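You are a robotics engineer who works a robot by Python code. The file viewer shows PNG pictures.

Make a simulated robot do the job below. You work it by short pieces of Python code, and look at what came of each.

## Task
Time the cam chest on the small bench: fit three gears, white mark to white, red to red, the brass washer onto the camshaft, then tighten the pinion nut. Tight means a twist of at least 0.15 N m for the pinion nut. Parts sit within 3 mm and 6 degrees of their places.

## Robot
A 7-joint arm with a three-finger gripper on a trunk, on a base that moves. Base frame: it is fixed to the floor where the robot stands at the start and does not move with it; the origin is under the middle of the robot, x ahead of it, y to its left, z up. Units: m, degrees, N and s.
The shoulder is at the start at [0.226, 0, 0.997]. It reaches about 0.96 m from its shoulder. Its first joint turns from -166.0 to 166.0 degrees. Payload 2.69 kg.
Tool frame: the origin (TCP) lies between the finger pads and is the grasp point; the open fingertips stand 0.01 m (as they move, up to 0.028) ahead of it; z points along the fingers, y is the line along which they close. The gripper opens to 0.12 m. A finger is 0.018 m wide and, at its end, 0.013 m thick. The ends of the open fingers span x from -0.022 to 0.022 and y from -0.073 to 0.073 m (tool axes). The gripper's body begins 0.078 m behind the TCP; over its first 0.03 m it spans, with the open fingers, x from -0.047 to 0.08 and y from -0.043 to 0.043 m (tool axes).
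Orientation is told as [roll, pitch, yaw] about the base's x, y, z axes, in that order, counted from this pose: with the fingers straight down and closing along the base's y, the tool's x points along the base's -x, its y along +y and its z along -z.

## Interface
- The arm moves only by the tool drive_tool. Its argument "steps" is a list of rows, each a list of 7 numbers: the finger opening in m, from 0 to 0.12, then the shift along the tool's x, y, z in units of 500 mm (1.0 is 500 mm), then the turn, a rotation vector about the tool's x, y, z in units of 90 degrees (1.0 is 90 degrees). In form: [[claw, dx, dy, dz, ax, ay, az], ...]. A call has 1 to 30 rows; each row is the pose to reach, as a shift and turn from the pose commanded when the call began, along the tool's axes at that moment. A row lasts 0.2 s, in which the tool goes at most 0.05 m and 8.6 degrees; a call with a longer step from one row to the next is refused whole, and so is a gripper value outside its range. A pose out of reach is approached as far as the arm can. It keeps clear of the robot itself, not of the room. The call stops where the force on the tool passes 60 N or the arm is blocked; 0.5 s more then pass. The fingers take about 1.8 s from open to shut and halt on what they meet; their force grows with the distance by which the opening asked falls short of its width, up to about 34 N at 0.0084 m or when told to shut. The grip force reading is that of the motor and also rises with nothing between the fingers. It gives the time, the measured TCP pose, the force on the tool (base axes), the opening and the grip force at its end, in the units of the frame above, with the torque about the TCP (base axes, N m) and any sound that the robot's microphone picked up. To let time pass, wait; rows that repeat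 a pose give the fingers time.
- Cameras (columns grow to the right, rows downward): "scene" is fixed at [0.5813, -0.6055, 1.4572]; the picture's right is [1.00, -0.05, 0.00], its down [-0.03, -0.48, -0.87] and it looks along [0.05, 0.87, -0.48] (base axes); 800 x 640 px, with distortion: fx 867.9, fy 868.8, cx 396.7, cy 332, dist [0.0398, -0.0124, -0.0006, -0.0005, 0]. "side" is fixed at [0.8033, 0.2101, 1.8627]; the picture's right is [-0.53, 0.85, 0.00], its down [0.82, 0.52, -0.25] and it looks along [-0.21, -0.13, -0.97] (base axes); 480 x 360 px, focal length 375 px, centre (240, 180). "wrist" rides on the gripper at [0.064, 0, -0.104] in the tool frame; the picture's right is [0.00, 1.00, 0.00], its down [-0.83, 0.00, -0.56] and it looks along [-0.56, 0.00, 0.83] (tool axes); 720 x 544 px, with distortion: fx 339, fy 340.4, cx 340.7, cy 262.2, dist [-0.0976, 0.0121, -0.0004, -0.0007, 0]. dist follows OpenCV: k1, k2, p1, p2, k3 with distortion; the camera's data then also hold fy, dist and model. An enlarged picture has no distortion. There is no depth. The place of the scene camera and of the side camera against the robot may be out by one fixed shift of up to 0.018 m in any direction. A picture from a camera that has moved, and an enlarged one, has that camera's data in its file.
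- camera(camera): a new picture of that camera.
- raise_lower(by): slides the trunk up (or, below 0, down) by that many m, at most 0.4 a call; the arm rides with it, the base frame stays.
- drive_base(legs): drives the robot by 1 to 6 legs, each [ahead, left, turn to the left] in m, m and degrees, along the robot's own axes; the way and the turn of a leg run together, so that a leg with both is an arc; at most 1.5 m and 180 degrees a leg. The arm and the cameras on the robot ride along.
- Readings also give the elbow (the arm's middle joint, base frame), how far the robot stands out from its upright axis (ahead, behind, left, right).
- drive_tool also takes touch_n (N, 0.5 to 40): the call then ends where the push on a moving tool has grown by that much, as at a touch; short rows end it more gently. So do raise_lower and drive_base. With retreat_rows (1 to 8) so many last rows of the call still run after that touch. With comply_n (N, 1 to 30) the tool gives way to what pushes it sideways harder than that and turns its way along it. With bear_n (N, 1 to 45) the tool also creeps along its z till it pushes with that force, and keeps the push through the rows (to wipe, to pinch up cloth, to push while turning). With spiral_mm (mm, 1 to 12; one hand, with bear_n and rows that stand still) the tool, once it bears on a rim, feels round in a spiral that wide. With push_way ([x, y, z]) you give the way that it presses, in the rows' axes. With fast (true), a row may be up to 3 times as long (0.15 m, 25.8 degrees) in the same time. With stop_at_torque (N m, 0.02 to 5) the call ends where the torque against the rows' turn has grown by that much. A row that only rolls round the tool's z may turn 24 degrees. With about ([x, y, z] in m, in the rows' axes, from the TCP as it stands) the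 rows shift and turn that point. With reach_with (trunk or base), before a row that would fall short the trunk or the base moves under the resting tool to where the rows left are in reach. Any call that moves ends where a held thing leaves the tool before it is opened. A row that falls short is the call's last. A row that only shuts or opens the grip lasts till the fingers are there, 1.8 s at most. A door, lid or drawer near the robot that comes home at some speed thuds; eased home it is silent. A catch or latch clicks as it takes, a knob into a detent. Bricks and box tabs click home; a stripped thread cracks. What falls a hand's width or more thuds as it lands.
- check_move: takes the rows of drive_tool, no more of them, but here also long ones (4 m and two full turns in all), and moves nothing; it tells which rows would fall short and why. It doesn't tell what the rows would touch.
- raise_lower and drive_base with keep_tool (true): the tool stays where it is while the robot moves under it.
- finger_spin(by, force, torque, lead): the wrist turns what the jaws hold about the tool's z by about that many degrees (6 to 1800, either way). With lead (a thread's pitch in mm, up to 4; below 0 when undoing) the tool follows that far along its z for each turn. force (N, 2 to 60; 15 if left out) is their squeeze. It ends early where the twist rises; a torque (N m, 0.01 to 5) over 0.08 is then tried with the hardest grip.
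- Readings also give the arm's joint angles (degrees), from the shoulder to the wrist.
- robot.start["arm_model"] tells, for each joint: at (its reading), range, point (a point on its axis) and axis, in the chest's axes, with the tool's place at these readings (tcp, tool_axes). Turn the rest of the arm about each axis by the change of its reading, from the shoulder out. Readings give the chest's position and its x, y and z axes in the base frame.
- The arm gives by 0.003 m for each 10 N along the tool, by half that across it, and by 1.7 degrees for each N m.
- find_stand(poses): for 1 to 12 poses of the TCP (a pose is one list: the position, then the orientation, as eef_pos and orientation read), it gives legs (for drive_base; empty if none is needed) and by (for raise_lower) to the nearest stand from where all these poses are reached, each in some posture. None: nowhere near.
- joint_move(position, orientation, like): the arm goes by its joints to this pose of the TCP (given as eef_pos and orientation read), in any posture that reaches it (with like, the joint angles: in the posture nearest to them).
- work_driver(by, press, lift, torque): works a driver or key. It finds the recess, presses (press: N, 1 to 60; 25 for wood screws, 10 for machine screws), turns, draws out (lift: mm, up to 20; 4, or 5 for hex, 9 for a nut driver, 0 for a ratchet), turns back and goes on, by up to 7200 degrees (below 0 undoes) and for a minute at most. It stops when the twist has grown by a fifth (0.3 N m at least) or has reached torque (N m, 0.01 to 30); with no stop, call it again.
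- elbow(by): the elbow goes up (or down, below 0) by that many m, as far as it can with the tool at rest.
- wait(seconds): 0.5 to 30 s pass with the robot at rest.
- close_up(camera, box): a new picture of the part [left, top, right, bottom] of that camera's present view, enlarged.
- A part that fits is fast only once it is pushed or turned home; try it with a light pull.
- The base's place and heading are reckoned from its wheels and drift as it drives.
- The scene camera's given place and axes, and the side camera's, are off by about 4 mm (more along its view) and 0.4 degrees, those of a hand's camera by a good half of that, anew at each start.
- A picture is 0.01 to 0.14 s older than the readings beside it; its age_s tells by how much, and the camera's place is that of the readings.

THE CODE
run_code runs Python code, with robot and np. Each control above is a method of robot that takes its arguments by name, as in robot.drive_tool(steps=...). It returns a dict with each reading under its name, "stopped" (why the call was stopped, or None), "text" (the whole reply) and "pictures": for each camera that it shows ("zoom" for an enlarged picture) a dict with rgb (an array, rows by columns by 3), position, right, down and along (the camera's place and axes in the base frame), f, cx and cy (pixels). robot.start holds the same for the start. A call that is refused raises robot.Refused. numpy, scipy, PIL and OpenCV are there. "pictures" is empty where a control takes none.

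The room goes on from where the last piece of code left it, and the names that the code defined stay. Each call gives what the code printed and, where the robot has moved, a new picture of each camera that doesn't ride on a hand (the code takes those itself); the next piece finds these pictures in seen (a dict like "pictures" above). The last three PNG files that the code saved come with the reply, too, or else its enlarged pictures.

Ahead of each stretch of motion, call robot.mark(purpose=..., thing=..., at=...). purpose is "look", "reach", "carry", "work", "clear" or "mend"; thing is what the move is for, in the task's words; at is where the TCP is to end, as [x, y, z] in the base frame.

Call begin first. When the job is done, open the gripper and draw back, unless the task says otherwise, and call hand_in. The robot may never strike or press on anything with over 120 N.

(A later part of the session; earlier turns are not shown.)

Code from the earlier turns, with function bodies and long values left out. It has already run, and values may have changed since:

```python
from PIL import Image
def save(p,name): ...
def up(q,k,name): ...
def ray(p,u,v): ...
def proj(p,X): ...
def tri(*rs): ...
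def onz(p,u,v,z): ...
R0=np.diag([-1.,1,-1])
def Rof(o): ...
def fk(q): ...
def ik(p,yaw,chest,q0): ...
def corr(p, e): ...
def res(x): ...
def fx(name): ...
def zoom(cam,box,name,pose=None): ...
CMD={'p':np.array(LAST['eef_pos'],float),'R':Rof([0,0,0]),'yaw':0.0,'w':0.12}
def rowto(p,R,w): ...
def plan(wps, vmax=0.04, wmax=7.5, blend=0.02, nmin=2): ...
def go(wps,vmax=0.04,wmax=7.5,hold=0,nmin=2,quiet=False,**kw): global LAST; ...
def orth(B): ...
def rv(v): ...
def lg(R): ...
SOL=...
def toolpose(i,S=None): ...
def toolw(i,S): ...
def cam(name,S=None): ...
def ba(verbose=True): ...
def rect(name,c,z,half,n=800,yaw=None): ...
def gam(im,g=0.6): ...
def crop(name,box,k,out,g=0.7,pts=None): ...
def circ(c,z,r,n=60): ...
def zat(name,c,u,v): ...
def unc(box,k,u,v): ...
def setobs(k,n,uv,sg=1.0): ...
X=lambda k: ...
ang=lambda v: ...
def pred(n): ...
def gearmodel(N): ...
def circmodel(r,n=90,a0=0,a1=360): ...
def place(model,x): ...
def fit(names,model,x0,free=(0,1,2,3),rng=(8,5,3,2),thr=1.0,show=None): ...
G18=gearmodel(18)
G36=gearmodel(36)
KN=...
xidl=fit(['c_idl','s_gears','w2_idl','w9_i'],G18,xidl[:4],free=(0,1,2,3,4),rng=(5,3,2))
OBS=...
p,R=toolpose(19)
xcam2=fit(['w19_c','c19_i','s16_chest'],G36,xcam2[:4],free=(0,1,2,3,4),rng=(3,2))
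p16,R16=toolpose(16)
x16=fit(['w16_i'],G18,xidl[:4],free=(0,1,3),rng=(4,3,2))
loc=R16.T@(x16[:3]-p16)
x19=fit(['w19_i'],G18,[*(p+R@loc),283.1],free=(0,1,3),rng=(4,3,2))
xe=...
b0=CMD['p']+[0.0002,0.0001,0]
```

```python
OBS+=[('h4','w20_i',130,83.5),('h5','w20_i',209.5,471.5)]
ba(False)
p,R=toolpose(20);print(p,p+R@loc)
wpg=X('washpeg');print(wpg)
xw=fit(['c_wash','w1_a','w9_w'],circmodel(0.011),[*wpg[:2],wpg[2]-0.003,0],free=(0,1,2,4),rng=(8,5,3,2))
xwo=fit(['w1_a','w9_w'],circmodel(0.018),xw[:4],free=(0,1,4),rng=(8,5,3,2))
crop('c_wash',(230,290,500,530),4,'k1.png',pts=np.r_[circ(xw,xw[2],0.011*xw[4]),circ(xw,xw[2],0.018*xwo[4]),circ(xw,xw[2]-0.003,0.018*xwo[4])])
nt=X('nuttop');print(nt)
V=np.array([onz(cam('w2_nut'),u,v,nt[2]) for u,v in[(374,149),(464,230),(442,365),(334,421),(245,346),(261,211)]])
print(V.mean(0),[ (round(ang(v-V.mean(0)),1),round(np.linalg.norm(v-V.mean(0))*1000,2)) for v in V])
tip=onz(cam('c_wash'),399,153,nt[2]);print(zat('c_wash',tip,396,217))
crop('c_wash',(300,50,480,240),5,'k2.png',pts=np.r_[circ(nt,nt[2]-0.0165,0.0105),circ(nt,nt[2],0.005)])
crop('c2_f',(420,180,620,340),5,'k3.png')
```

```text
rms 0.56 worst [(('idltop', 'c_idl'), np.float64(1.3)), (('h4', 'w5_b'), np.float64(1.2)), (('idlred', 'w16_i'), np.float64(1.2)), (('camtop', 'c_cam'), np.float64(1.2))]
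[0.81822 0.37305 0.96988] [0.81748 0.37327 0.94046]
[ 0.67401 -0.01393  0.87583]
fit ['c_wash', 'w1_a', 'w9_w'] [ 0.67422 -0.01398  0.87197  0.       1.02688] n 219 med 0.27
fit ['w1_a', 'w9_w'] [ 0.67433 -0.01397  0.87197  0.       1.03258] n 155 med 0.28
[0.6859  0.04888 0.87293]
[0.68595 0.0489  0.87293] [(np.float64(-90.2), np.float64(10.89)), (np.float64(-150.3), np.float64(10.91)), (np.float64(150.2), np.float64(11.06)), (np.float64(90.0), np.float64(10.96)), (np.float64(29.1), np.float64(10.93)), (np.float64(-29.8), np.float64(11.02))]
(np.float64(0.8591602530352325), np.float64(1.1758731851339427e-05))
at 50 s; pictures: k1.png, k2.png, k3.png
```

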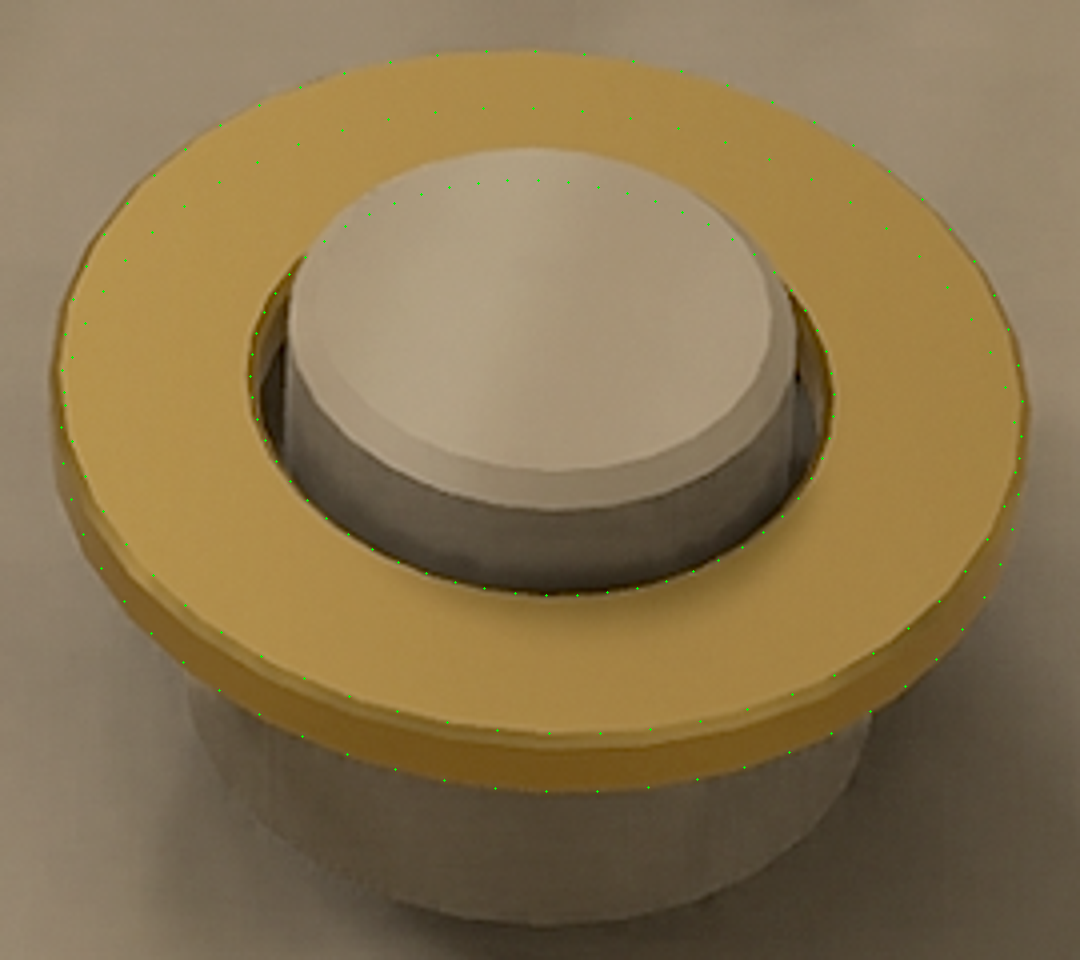

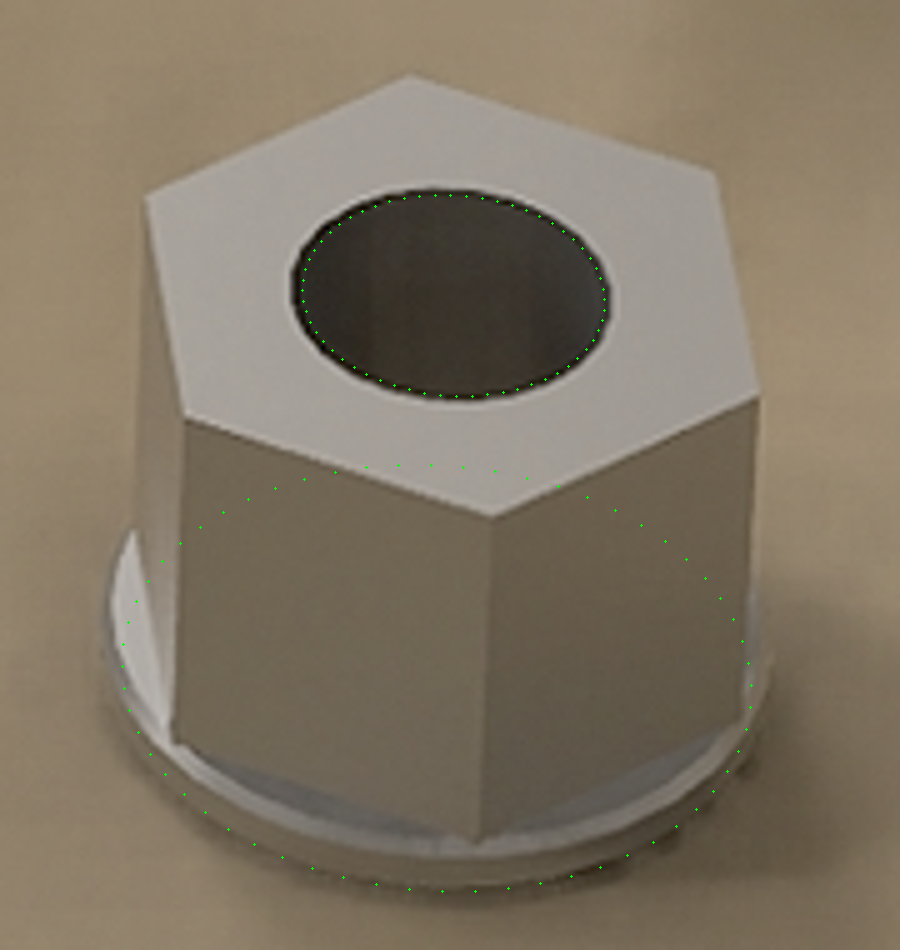

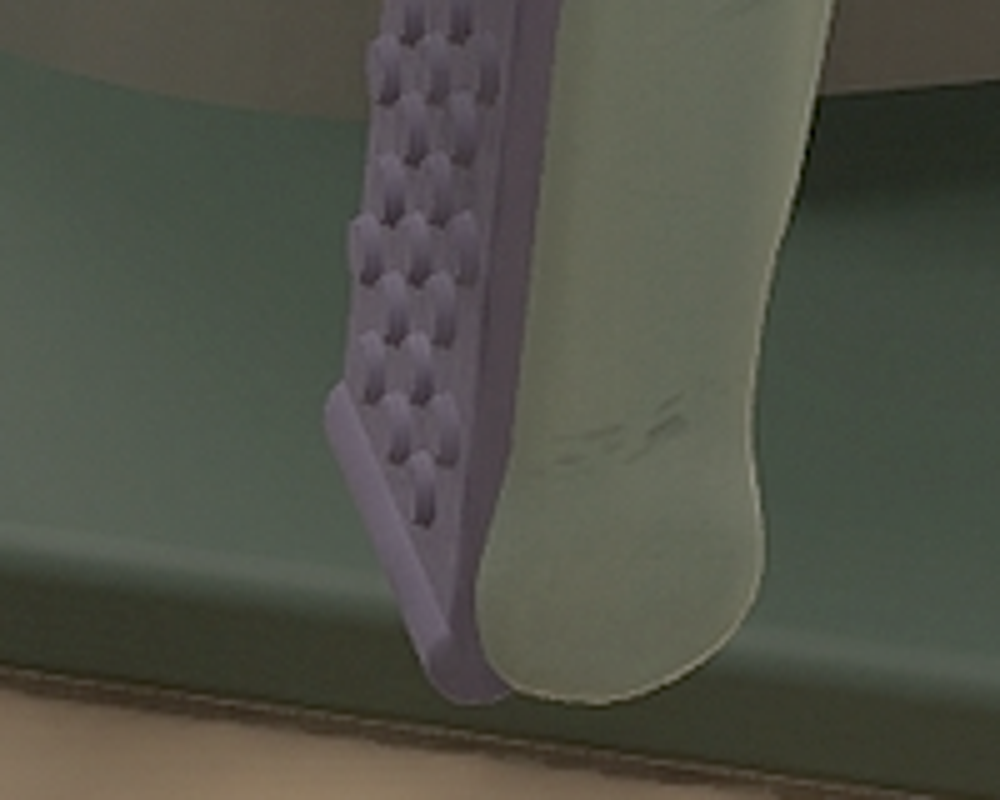

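```python
p0=CMD['p'].copy()
robot.mark(purpose='clear',thing='small gear with the red mark',at=[p0[0],p0[1],1.01])
go([(p0+[0,0,0.001],118.2,0.032)],nmin=1,quiet=True)
zoom('wrist',[200,40,480,252],'w21_i')
tp=np.r_[xw[:2]+[0.0003,-0.0003],0.8950]
robot.mark(purpose='reach',thing='brass washer',at=tp.tolist())
r=go([([p0[0],p0[1],1.005],118.2,0.034),([p0[0]-0.012,p0[1]-0.02,1.022],114,0.04),([0.77,0.24,1.022],98,0.052),(tp+[0.008,0.025,0.06],66,0.052),(tp+[0,0,0.025],63,0.052),(tp,63,0.052)],vmax=0.032)
zoom('wrist',[240,130,440,281],'w22_w')
zoom('scene',[395,490,528,596],'c22_w')
```

```text
pose 22 cmd [ 0.67452 -0.01428  0.895  ] 63.0
t: 55.8
eef_pos: [0.6742, -0.0146, 0.8942]
orientation: [-0.1, -0.2, 62.8]
ft_force: [0.7, 0.9, -0.4]
wrist_torque: [0.04, -0.01, -0.02]
width: 0.0508
grasp_force: 0.1
joint angles: [-34.8, 108.0, 75.7, 127.9, 67.3, 89.8, 21.7]
elbow: [0.6761, 0.3473, 1.1194]
joints allow a turn about the tool's z of: [150.0, -200.0]
trunk travel left (down, up): [-0.575, 0.038]
robot x, y, heading: [0.1515, 0.1833, 0.1]
stands out: [0.604, 0.306, 0.306, 0.306]
chest position: [0.277, 0.182, 0.9979]
chest axes: [[1.0, -0.0019, 0.0], [0.0019, 1.0, 0.0001], [0.0, -0.0001, 1.0]]
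at 56 s; pictures: scene, side, w21_i.png, w22_w.png, c22_w.png
```

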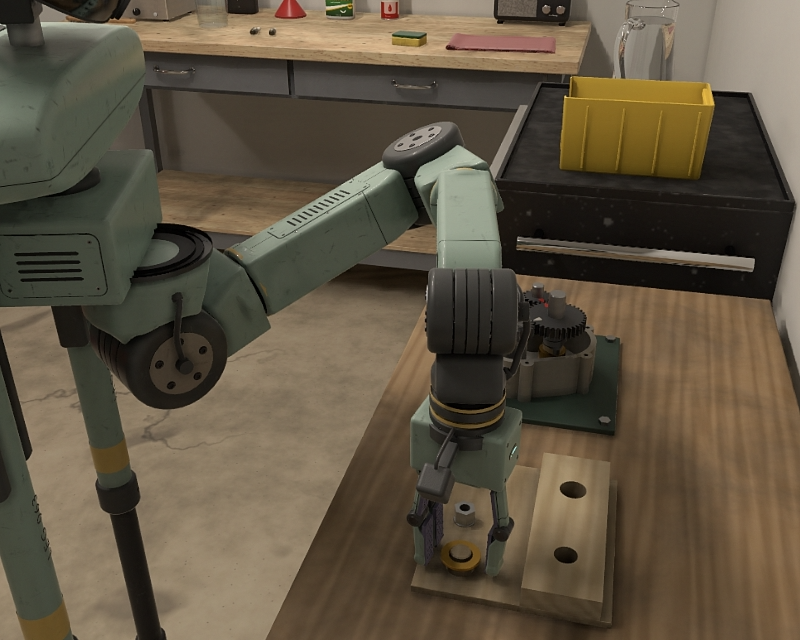

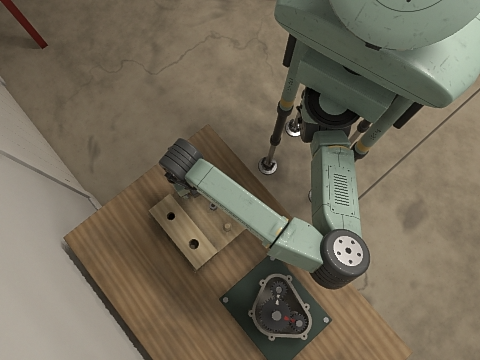

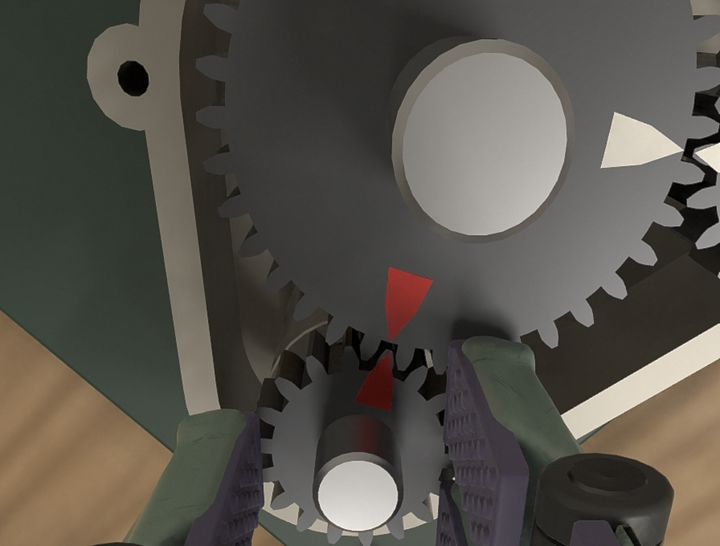

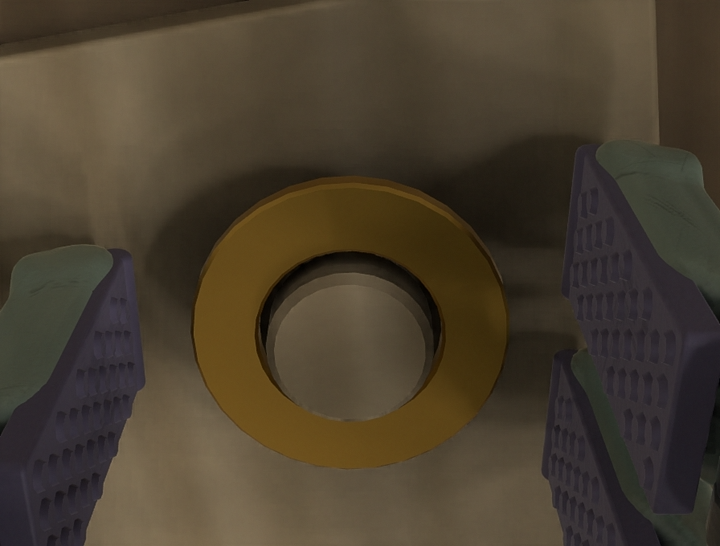

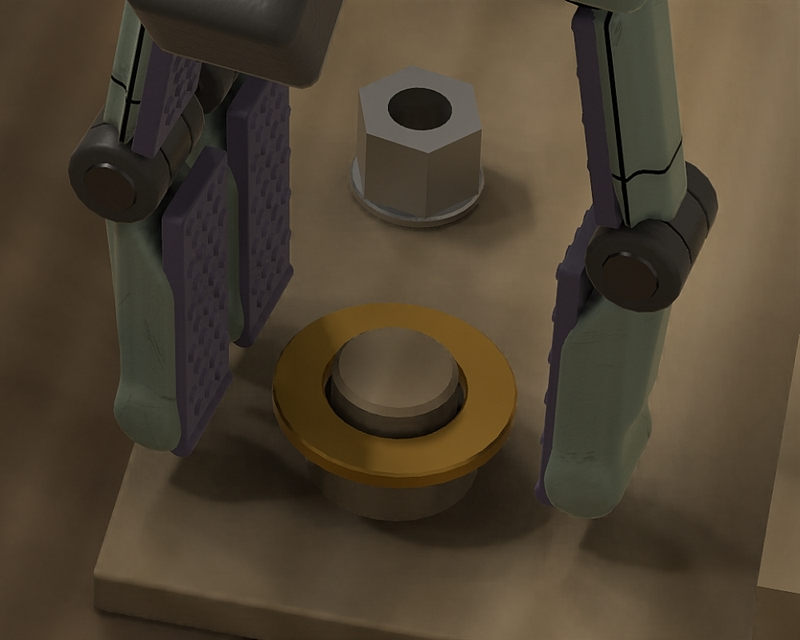

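```python
OBS+=[('washpeg','w22_w',350,352,1.5)]
KN+=[('c22_w',191,454,[0.022,0.0254,'z50'],4),('c22_w',292,272,[-0.022,0.0254,'z50'],4),('c22_w',250,345,[-0.004,0.0254,'z50'],4),('c22_w',537,503,[0.009,-0.0254,'z50'],4),
('w22_w',578,147,[0.022,0.0254,'z50'],4),('w22_w',555,351,[-0.004,0.0254,'z50'],4),('w22_w',131,251,[0.009,-0.0254,'z50'],4)]
ba(False)
p,R=toolpose(22);print(p,SOL['z50'],SOL['z40'],SOL['z60'])
xw=fit(['c22_w','w22_w','w9_w'],circmodel(0.0113),xw[:4],free=(0,1,2,4),rng=(5,3,2));print(R.T@(xw[:3]-p))
```

```text
rms 0.57 worst [(('idltop', 'c_idl'), np.float64(1.3)), (('camtop', 'c_cam'), np.float64(1.3)), (('idlred', 'w16_i'), np.float64(1.2)), (('h4', 'w5_b'), np.float64(1.2))]
[ 0.67465 -0.01386  0.89404] [0.02685] [0.02692] [0.02643]
fit ['c22_w', 'w22_w', 'w9_w'] [ 0.67435 -0.01391  0.87218  0.       0.99957] n 194 med 0.35
[0.00025 0.00028 0.02185]
at 56 s; pictures: none, as the robot has not moved
```

```python
r=go([(tp,63,0.032)],nmin=1,hold=1,quiet=True);print(r['width'],r['grasp_force'],r['ft_force'])
assert 0.035<r['width']<0.040
cs=xcam2[:2]
tgt=np.array([cs[0]+0.0003,cs[1]-0.0003,1.002])
robot.mark(purpose='carry',thing='brass washer',at=[tgt[0],tgt[1],0.970])
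r=go([(tp+[0,0,0.018],63,0.032),(tp+[0.015,0.035,0.065],63,0.032),([0.77,0.19,1.02],63,0.032),(tgt+[-0.008,-0.018,0.014],63,0.032),(tgt,63,0.032)],vmax=0.028)
zoom('wrist',[200,60,480,272],'w24_w')
zoom('scene',[485,245,618,351],'c24_w')
pred('w24_w')
```

```text
0.0364 13.2 [0.1, -0.3, 0.7]
pose 24 cmd [0.83058 0.31966 1.002  ] 63.0
t: 60.7
eef_pos: [0.8297, 0.32, 1.0008]
orientation: [-0.1, -0.1, 62.8]
ft_force: [0.4, -0.5, -0.6]
wrist_torque: [-0.01, 0.01, 0.01]
width: 0.0364
grasp_force: 13.0
joint angles: [-69.2, 108.1, 69.9, 97.1, 68.8, 106.5, 82.8]
elbow: [0.5282, 0.487, 1.1217]
joints allow a turn about the tool's z of: [90.0, -80.0]
trunk travel left (down, up): [-0.575, 0.038]
robot x, y, heading: [0.1514, 0.1833, 0.1]
stands out: [0.728, 0.306, 0.376, 0.306]
chest position: [0.2769, 0.182, 0.998]
chest axes: [[1.0, -0.0019, 0.0], [0.0019, 1.0, 0.0], [0.0, 0.0, 1.0]]
w24_w {'crank': (556.5, 133.0), 'bush': (354.0, 268.7), 'boss': (488.8, 465.4), 'h1': (700.4, 62.3), 'h3': (142.7, 172.2), 'h4': (229.6, 443.5), 'h6': (633.9, 397.1), 'keyA': (575.8, 65.5), 'keyB': (588.0, 75.8), 'shoulder': (531.4, 111.5), 'journal': (543.2, 120.4)}
at 61 s; pictures: scene, side, w24_w.png, c24_w.png
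```

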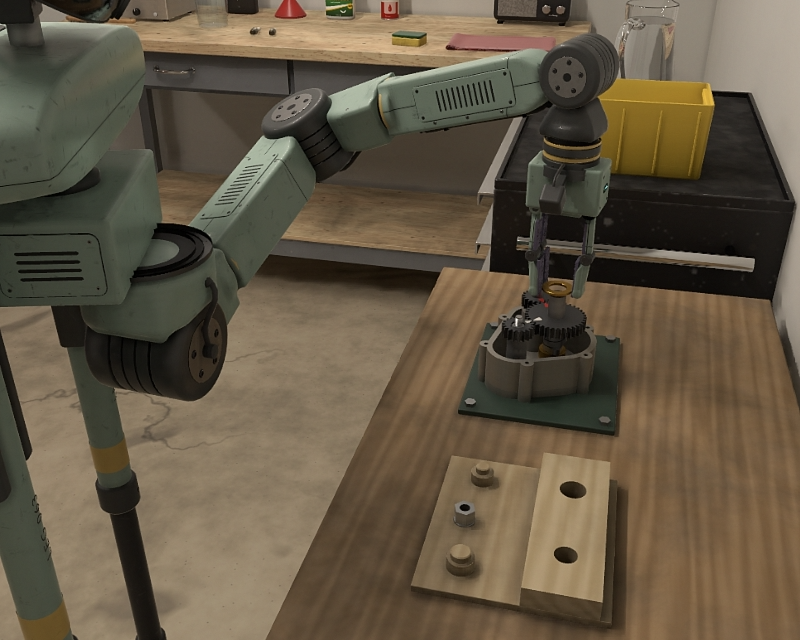

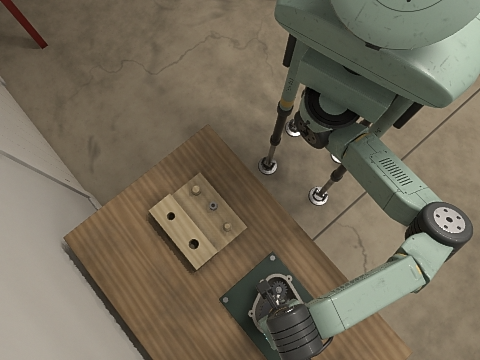

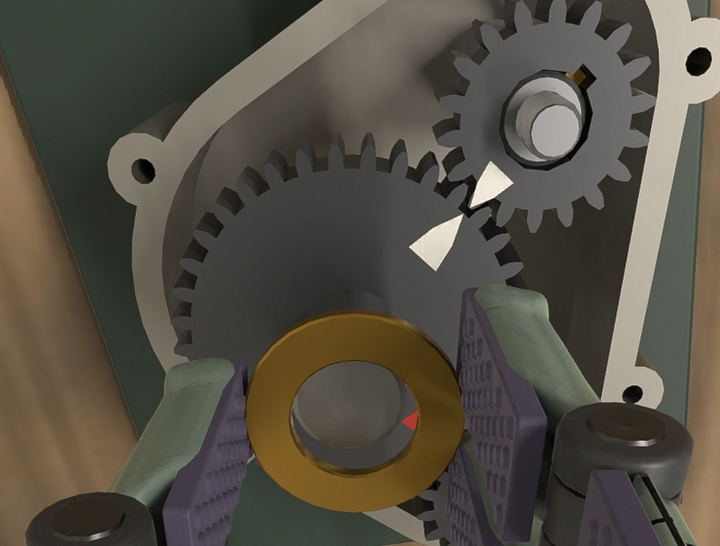

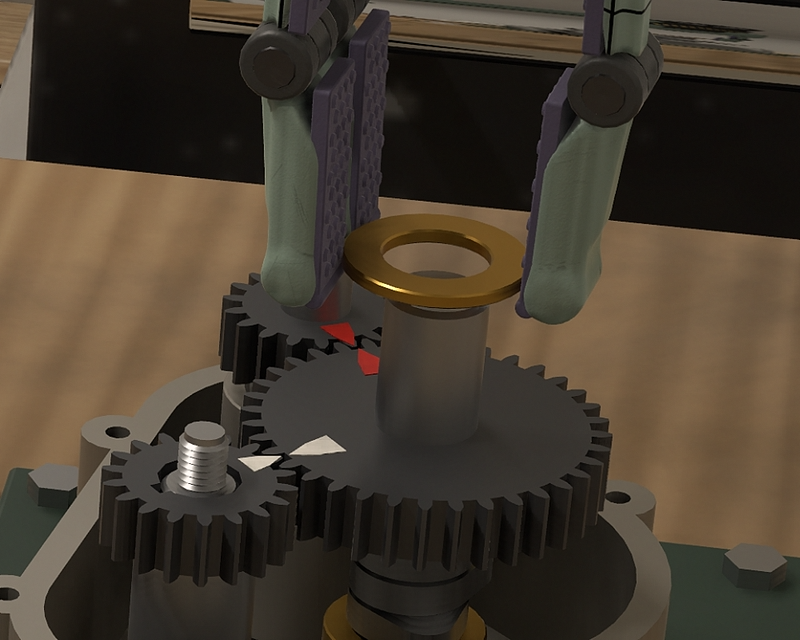

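```python
OBS+=[('crank','w24_w',555,131.5),('h1','w24_w',699,61.5),('h3','w24_w',143,171),('h6','w24_w',632.5,394.5)]
ba(False)
p,R=toolpose(24);print(p)
xt=fit(['c20_i','w20_i','w19_c','c19_i'],circmodel(0.0093),[*cs,0.9707,0],free=(0,1,2,4),rng=(5,3,2))
xt2=fit(['w24_w'],circmodel(0.0093,60,-40,170),xt[:4],free=(0,1,4),rng=(3,2))
c0=tri(ray(cam('w24_w'),355,418),ray(cam('c24_w'),436,256))[0]
x24=fit(['w24_w','c24_w'],circmodel(0.0112),[*c0,0],free=(0,1,2,4),rng=(5,3,2))
x24o=fit(['w24_w','c24_w'],circmodel(0.0187),x24[:4],free=(0,1,2,4),rng=(3,2),show='f.png')
print(R.T@(x24[:3]-p))
```

```text
rms 0.57 worst [(('idltop', 'c_idl'), np.float64(1.3)), (('camtop', 'c_cam'), np.float64(1.3)), (('idlred', 'w16_i'), np.float64(1.2)), (('h4', 'w5_b'), np.float64(1.2))]
[0.82962 0.32009 1.00152]
fit ['c20_i', 'w20_i', 'w19_c', 'c19_i'] [0.83014 0.32002 0.97059 0.      0.9954 ] n 349 med 0.25
fit ['w24_w'] [0.83044 0.32032 0.97059 0.      0.99119] n 46 med 0.34
fit ['w24_w', 'c24_w'] [0.82905 0.31997 0.97871 0.      0.96953] n 152 med 0.31
fit ['w24_w', 'c24_w'] [0.82906 0.31999 0.97865 0.      1.00907] n 153 med 0.27
[0.00043 0.0005  0.02281]
at 61 s; pictures: f.png
```

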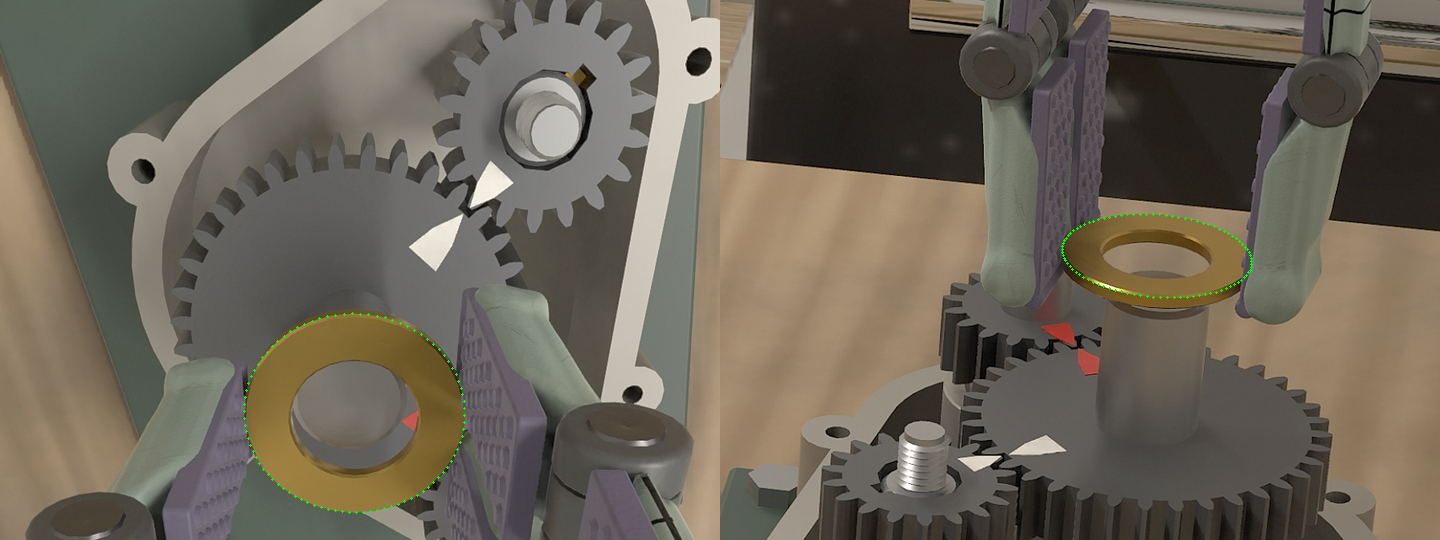

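```python
b0=CMD['p']+[0.0012,0.00015,0]
r=go([(b0+[0,0,-0.0015],63,0.032),(b0+[0,0,-0.0325],63,0.032)],vmax=0.0022,touch_n=3)
zoom('wrist',[200,60,480,272],'w25_w')
zoom('scene',[485,245,618,351],'c25_w')
```

```text
pose 25 cmd [0.83178 0.31981 0.9695 ] 63.0
t: 64.2
eef_pos: [0.8306, 0.3199, 0.9705]
orientation: [-0.1, -0.1, 62.8]
ft_force: [-0.8, 1.0, 2.3]
wrist_torque: [0.0, 0.06, -0.03]
width: 0.0364
grasp_force: 13.2
joint angles: [-69.7, 105.7, 72.1, 99.9, 71.0, 104.1, 82.0]
elbow: [0.5291, 0.4888, 1.1067]
joints allow a turn about the tool's z of: [90.0, -100.0]
trunk travel left (down, up): [-0.575, 0.038]
robot x, y, heading: [0.1515, 0.1833, 0.1]
stands out: [0.73, 0.306, 0.381, 0.306]
chest position: [0.2769, 0.182, 0.9981]
chest axes: [[1.0, -0.0019, 0.0001], [0.0019, 1.0, 0.0], [-0.0001, 0.0, 1.0]]
at 64 s; pictures: scene, side, w25_w.png, c25_w.png
```

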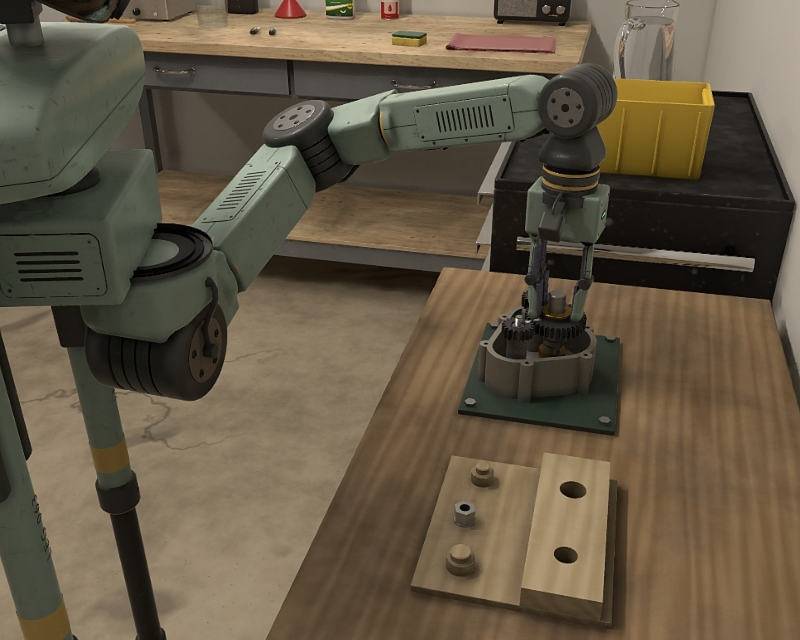

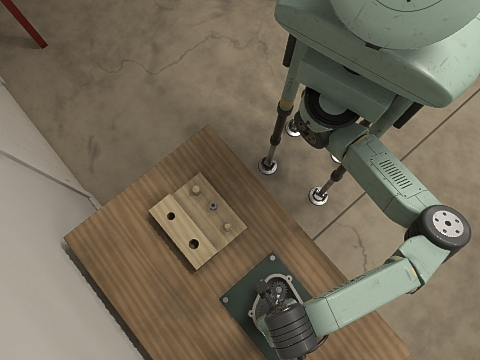

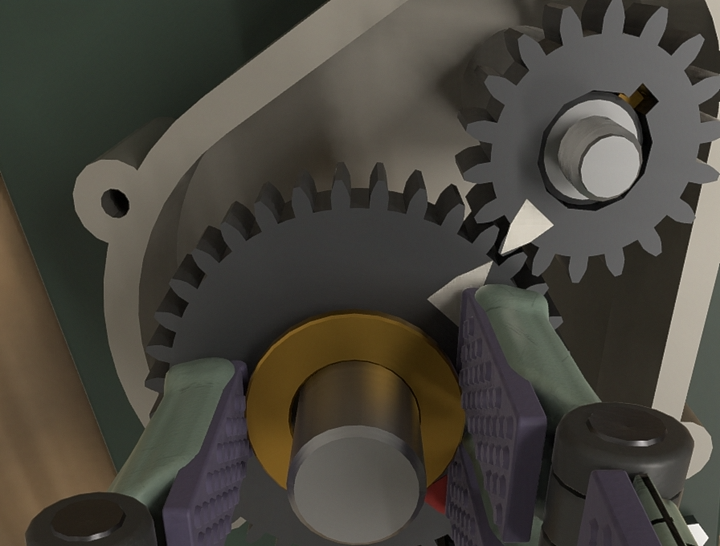

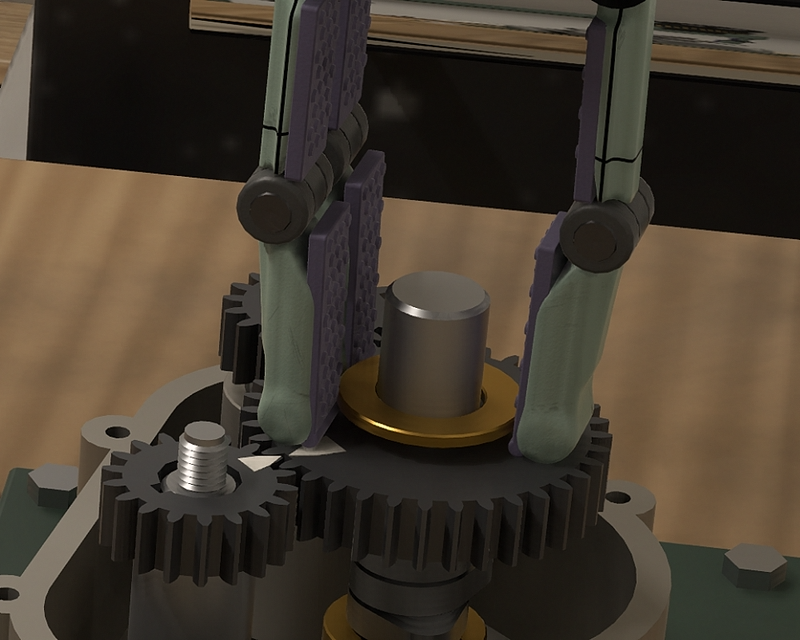

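```python
p0=CMD['p'].copy()
robot.mark(purpose='clear',thing='brass washer',at=[p0[0],p0[1],1.01])
go([(p0+[0,0,0.0015],63,0.046)],nmin=1,quiet=True)
zoom('scene',[485,245,618,351],'c26_w')
nt=X('nuttop')
tp=np.r_[nt[:2]+[0.0,-0.0004],0.8910]
robot.mark(purpose='reach',thing='pinion nut',at=tp.tolist())
r=go([([p0[0],p0[1],1.008],63,0.046),([p0[0]-0.012,p0[1]-0.022,1.022],65,0.046),([0.78,0.22,1.015],74,0.036),(tp+[0.010,0.022,0.06],88,0.034),(tp+[0,0,0.025],90,0.034),(tp,90,0.034)],vmax=0.032)
zoom('wrist',[260,150,420,271],'w27_n')
zoom('scene',[400,455,533,561],'c27_n')
pred('w27_n')
```

```text
pose 27 cmd [0.68602 0.04844 0.891  ] 90.0
t: 68.2
eef_pos: [0.6844, 0.0494, 0.8905]
orientation: [-0.2, -0.1, 90.2]
ft_force: [0.4, 0.2, -0.1]
wrist_torque: [0.04, -0.02, -0.02]
width: 0.0345
grasp_force: 0.0
joint angles: [-47.0, 107.6, 74.4, 131.8, 66.8, 89.5, 2.6]
elbow: [0.6348, 0.4072, 1.1143]
joints allow a turn about the tool's z of: [170.0, -180.0]
trunk travel left (down, up): [-0.575, 0.038]
robot x, y, heading: [0.1515, 0.1833, 0.1]
stands out: [0.583, 0.306, 0.306, 0.306]
chest position: [0.2769, 0.182, 0.9979]
chest axes: [[1.0, -0.0019, 0.0001], [0.0019, 1.0, 0.0], [-0.0001, 0.0, 1.0]]
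w27_n {'nuttop': (326.8, 349.0)}
at 68 s; pictures: scene, side, c26_w.png, w27_n.png, c27_n.png
```

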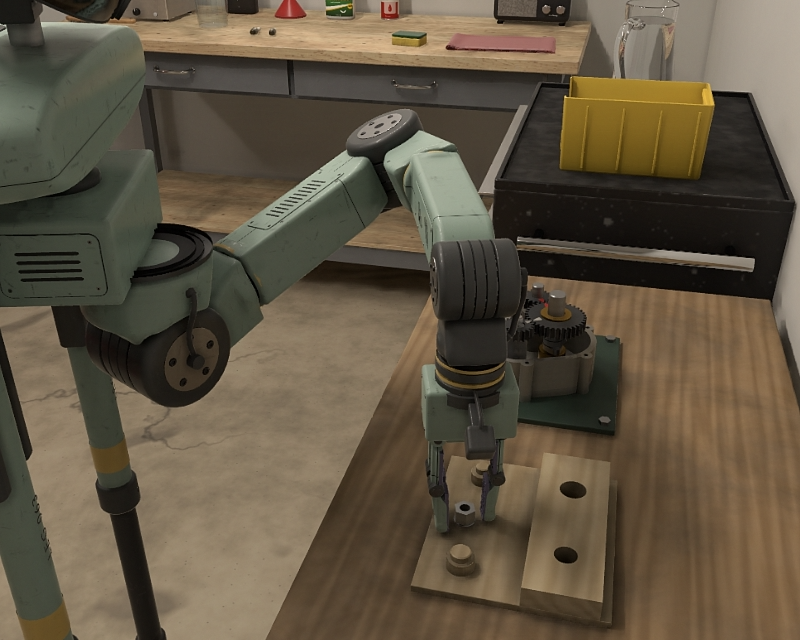

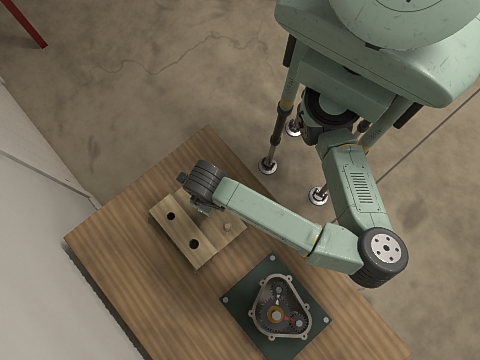

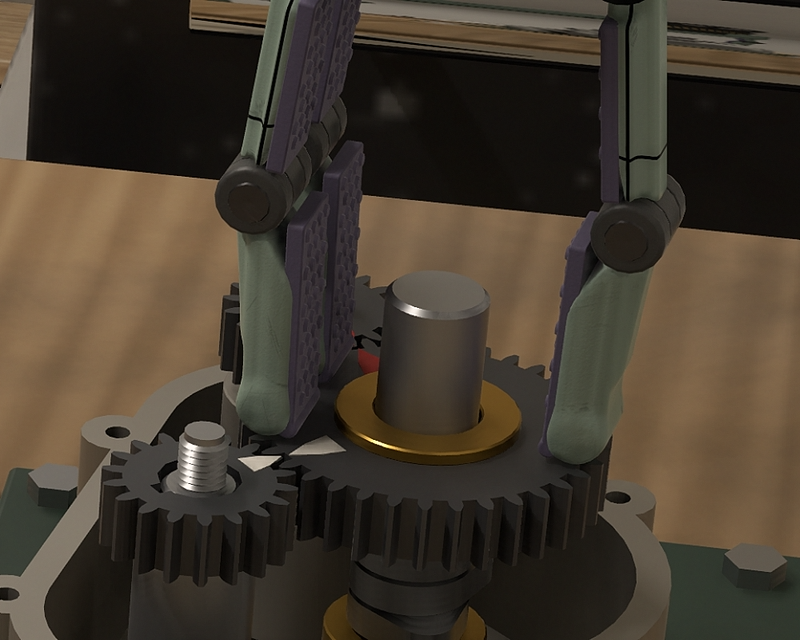

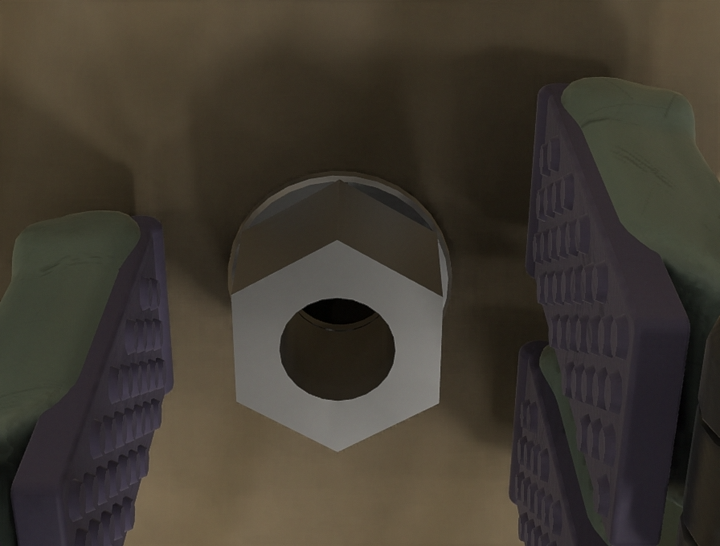

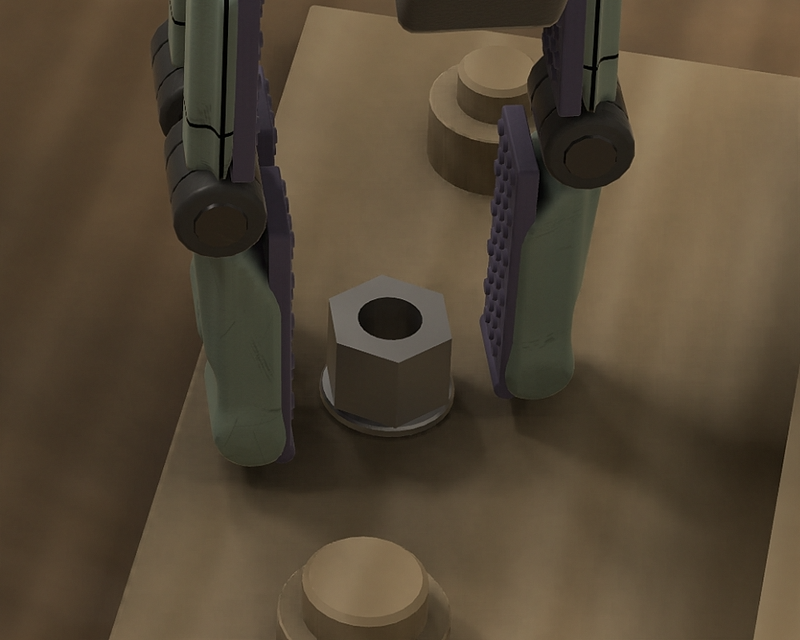

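```python
OBS+=[('nuttop','w27_n',337.5,350)]
KN+=[('c27_n',295,459,[0.022,0.01725,'z35'],4),('c27_n',496,397,[0.009,-0.01725,'z35'],4),('c27_n',480,324,[-0.009,-0.01725,'z35'],4),
('w27_n',539,85,[0.022,0.01725,'z35'],4),('w27_n',520,343,[-0.004,0.01725,'z35'],4),('w27_n',162,219,[0.009,-0.01725,'z35'],4),('w27_n',174,387,[-0.009,-0.01725,'z35'],4),('w27_n',509,500,[-0.022,0.01725,'z35'],4),('w27_n',525,272,[0.004,0.01725,'z35'],4)]
ba(False)
p,R=toolpose(27);nl=R.T@(X('nuttop')-p);print(p,nl,SOL['z35'])
```

```text
rms 0.56 worst [(('idltop', 'c_idl'), np.float64(1.3)), (('camtop', 'c_cam'), np.float64(1.3)), (('h4', 'w5_b'), np.float64(1.2)), (('idlred', 'w16_i'), np.float64(1.2))]
[0.68523 0.0493  0.89058] [ 0.00051 -0.00062  0.01753] [0.02748]
at 68 s; pictures: none, as the robot has not moved
```

```python
tp=CMD['p']+CMD['R']@np.array([nl[0],nl[1],0])
go([(tp,90,0.026)],nmin=1,quiet=True)
r=go([(tp,90,0.013)],nmin=1,hold=1,quiet=True);print(r['width'],r['grasp_force'],r['ft_force'])
assert 0.017<r['width']<0.0205
ck=X('crank')
tgt=np.array([ck[0]+0.0003,ck[1]-0.0002,0.9895])
robot.mark(purpose='carry',thing='pinion nut',at=[tgt[0],tgt[1],0.982])
r=go([(tp+[0,0,0.025],90,0.013),(tp+[0.008,0.022,0.065],90,0.013),([0.742,0.20,1.008],90,0.013),(tgt+[-0.006,-0.016,0.014],90,0.013),(tgt,90,0.013)],vmax=0.028)
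zoom('wrist',[200,60,480,272],'w30_n')
zoom('scene',[455,265,588,371],'c30_n')
pred('w30_n')
```

```text
0.0194 20.4 [0.3, 0.3, -0.1]
pose 30 cmd [0.7802  0.29857 0.9895 ] 90.0
t: 73.5
eef_pos: [0.78, 0.2983, 0.9883]
orientation: [0.0, 0.1, 90.0]
ft_force: [-0.8, -1.2, 0.3]
wrist_torque: [0.02, -0.03, 0.03]
width: 0.0194
grasp_force: 20.8
joint angles: [-75.0, 107.9, 67.6, 108.8, 65.0, 104.1, 49.3]
elbow: [0.4956, 0.5, 1.123]
joints allow a turn about the tool's z of: [120.0, -50.0]
trunk travel left (down, up): [-0.575, 0.038]
robot x, y, heading: [0.1514, 0.1832, 0.1]
stands out: [0.68, 0.306, 0.391, 0.306]
chest position: [0.2769, 0.1819, 0.9978]
chest axes: [[1.0, -0.0019, 0.0], [0.0019, 1.0, 0.0001], [0.0, -0.0001, 1.0]]
w30_n {'crank': (352.6, 390.5), 'bush': (162.0, 366.0), 'h1': (508.3, 356.3), 'h2': (326.4, 132.1), 'b1': (606.8, 65.5), 'keyA': (397.3, 332.4), 'keyB': (404.1, 344.8), 'shoulder': (353.6, 340.1), 'journal': (353.6, 362.8)}
at 73 s; pictures: scene, side, w30_n.png, c30_n.png
```

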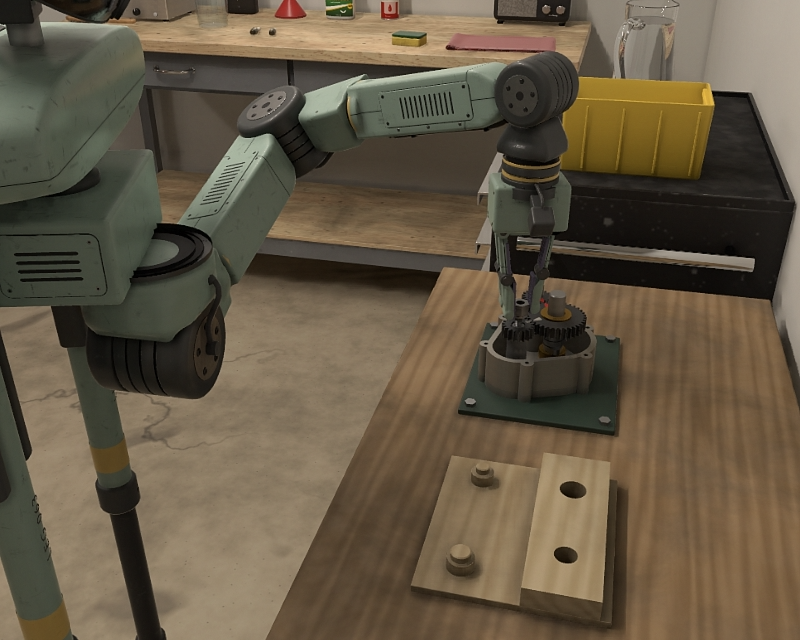

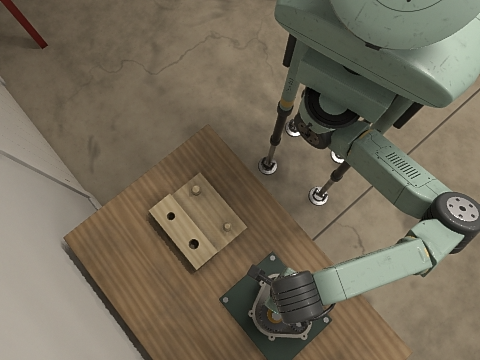

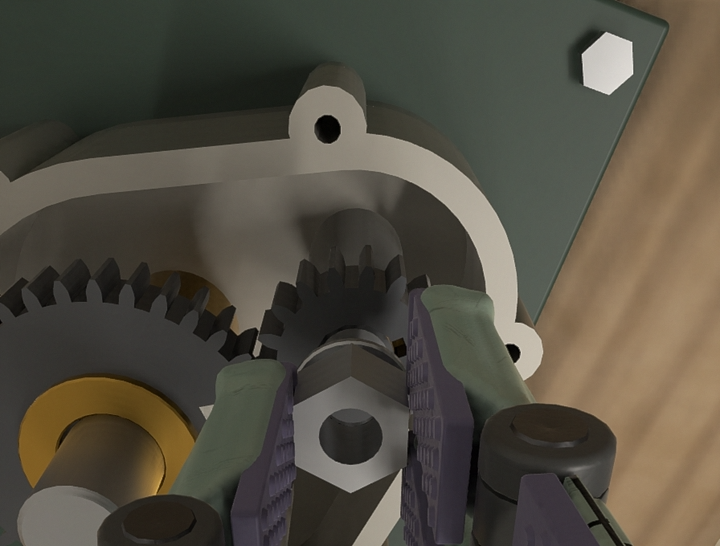

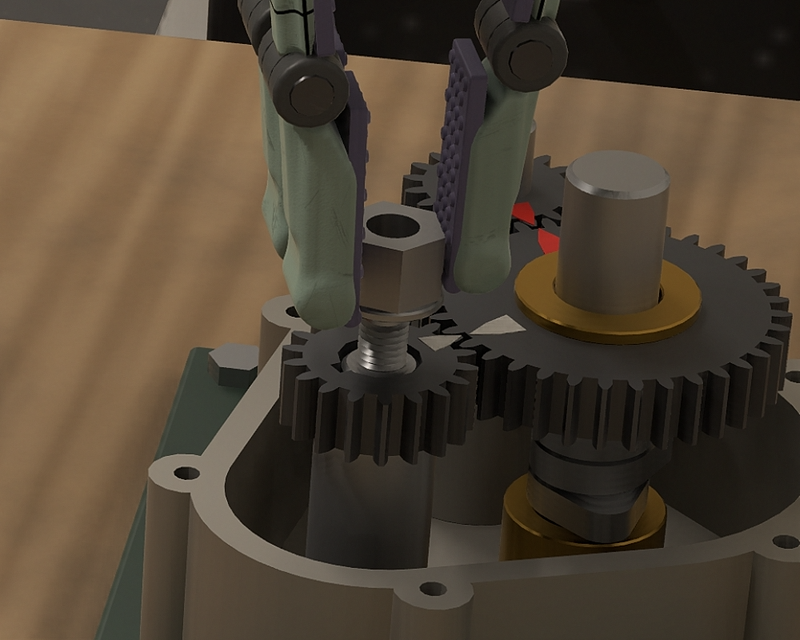

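```python
OBS+=[('h2','w30_n',327.7,129),('b1','w30_n',607.5,63.3)]
ba(False)
zoom('wrist',[260,150,420,271],'w30_m')
p,R=toolpose(30);print(p,np.degrees(lg(R@R0.T)))
c0=tri(ray(cam('w30_n'),350.5,436),ray(cam('c30_n'),392.5,226))[0]
x30=fit(['w30_m','c30_n'],circmodel(0.00525),[*c0,0],free=(0,1,2,4),rng=(5,3,2))
print(R.T@(x30[:3]-p),X('crank'),X('crank')[:2]-x30[:2])
xq=fit(['w30_n'],G36,xcam2[:4],free=(0,1,3),rng=(3,2));print(xcam2)
A=[crop('w30_m',(150,120,550,520),2,None,pts=np.r_[circ(x30,x30[2],0.00525),circ(x30,x30[2]-0.0157,0.011)]),crop('c30_n',(290,180,490,380),4,None,pts=np.r_[circ(x30,x30[2],0.00525),circ(x30,x30[2]-0.0157,0.011)])]
Image.fromarray(np.hstack(A)).save('f.png')
```

```text
rms 0.56 worst [(('idltop', 'c_idl'), np.float64(1.3)), (('camtop', 'c_cam'), np.float64(1.3)), (('h4', 'w5_b'), np.float64(1.2)), (('idlred', 'w16_i'), np.float64(1.2))]
[0.78016 0.29876 0.98824] [-0.07319  0.0486  90.00187]
fit ['w30_m', 'c30_n'] [0.78025 0.29883 0.97047 0.      1.00707] n 180 med 0.24
[-0.00009 -0.00008  0.01777] [0.7799  0.29875 0.95137] [-0.00035 -0.00008]
fit ['w30_n'] [  0.83019   0.31969   0.94065 207.50171   1.     ] n 234 med 0.36
[  0.83028   0.31996   0.94065 207.45402   1.0013 ]
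at 73 s; pictures: w30_m.png, f.png
```

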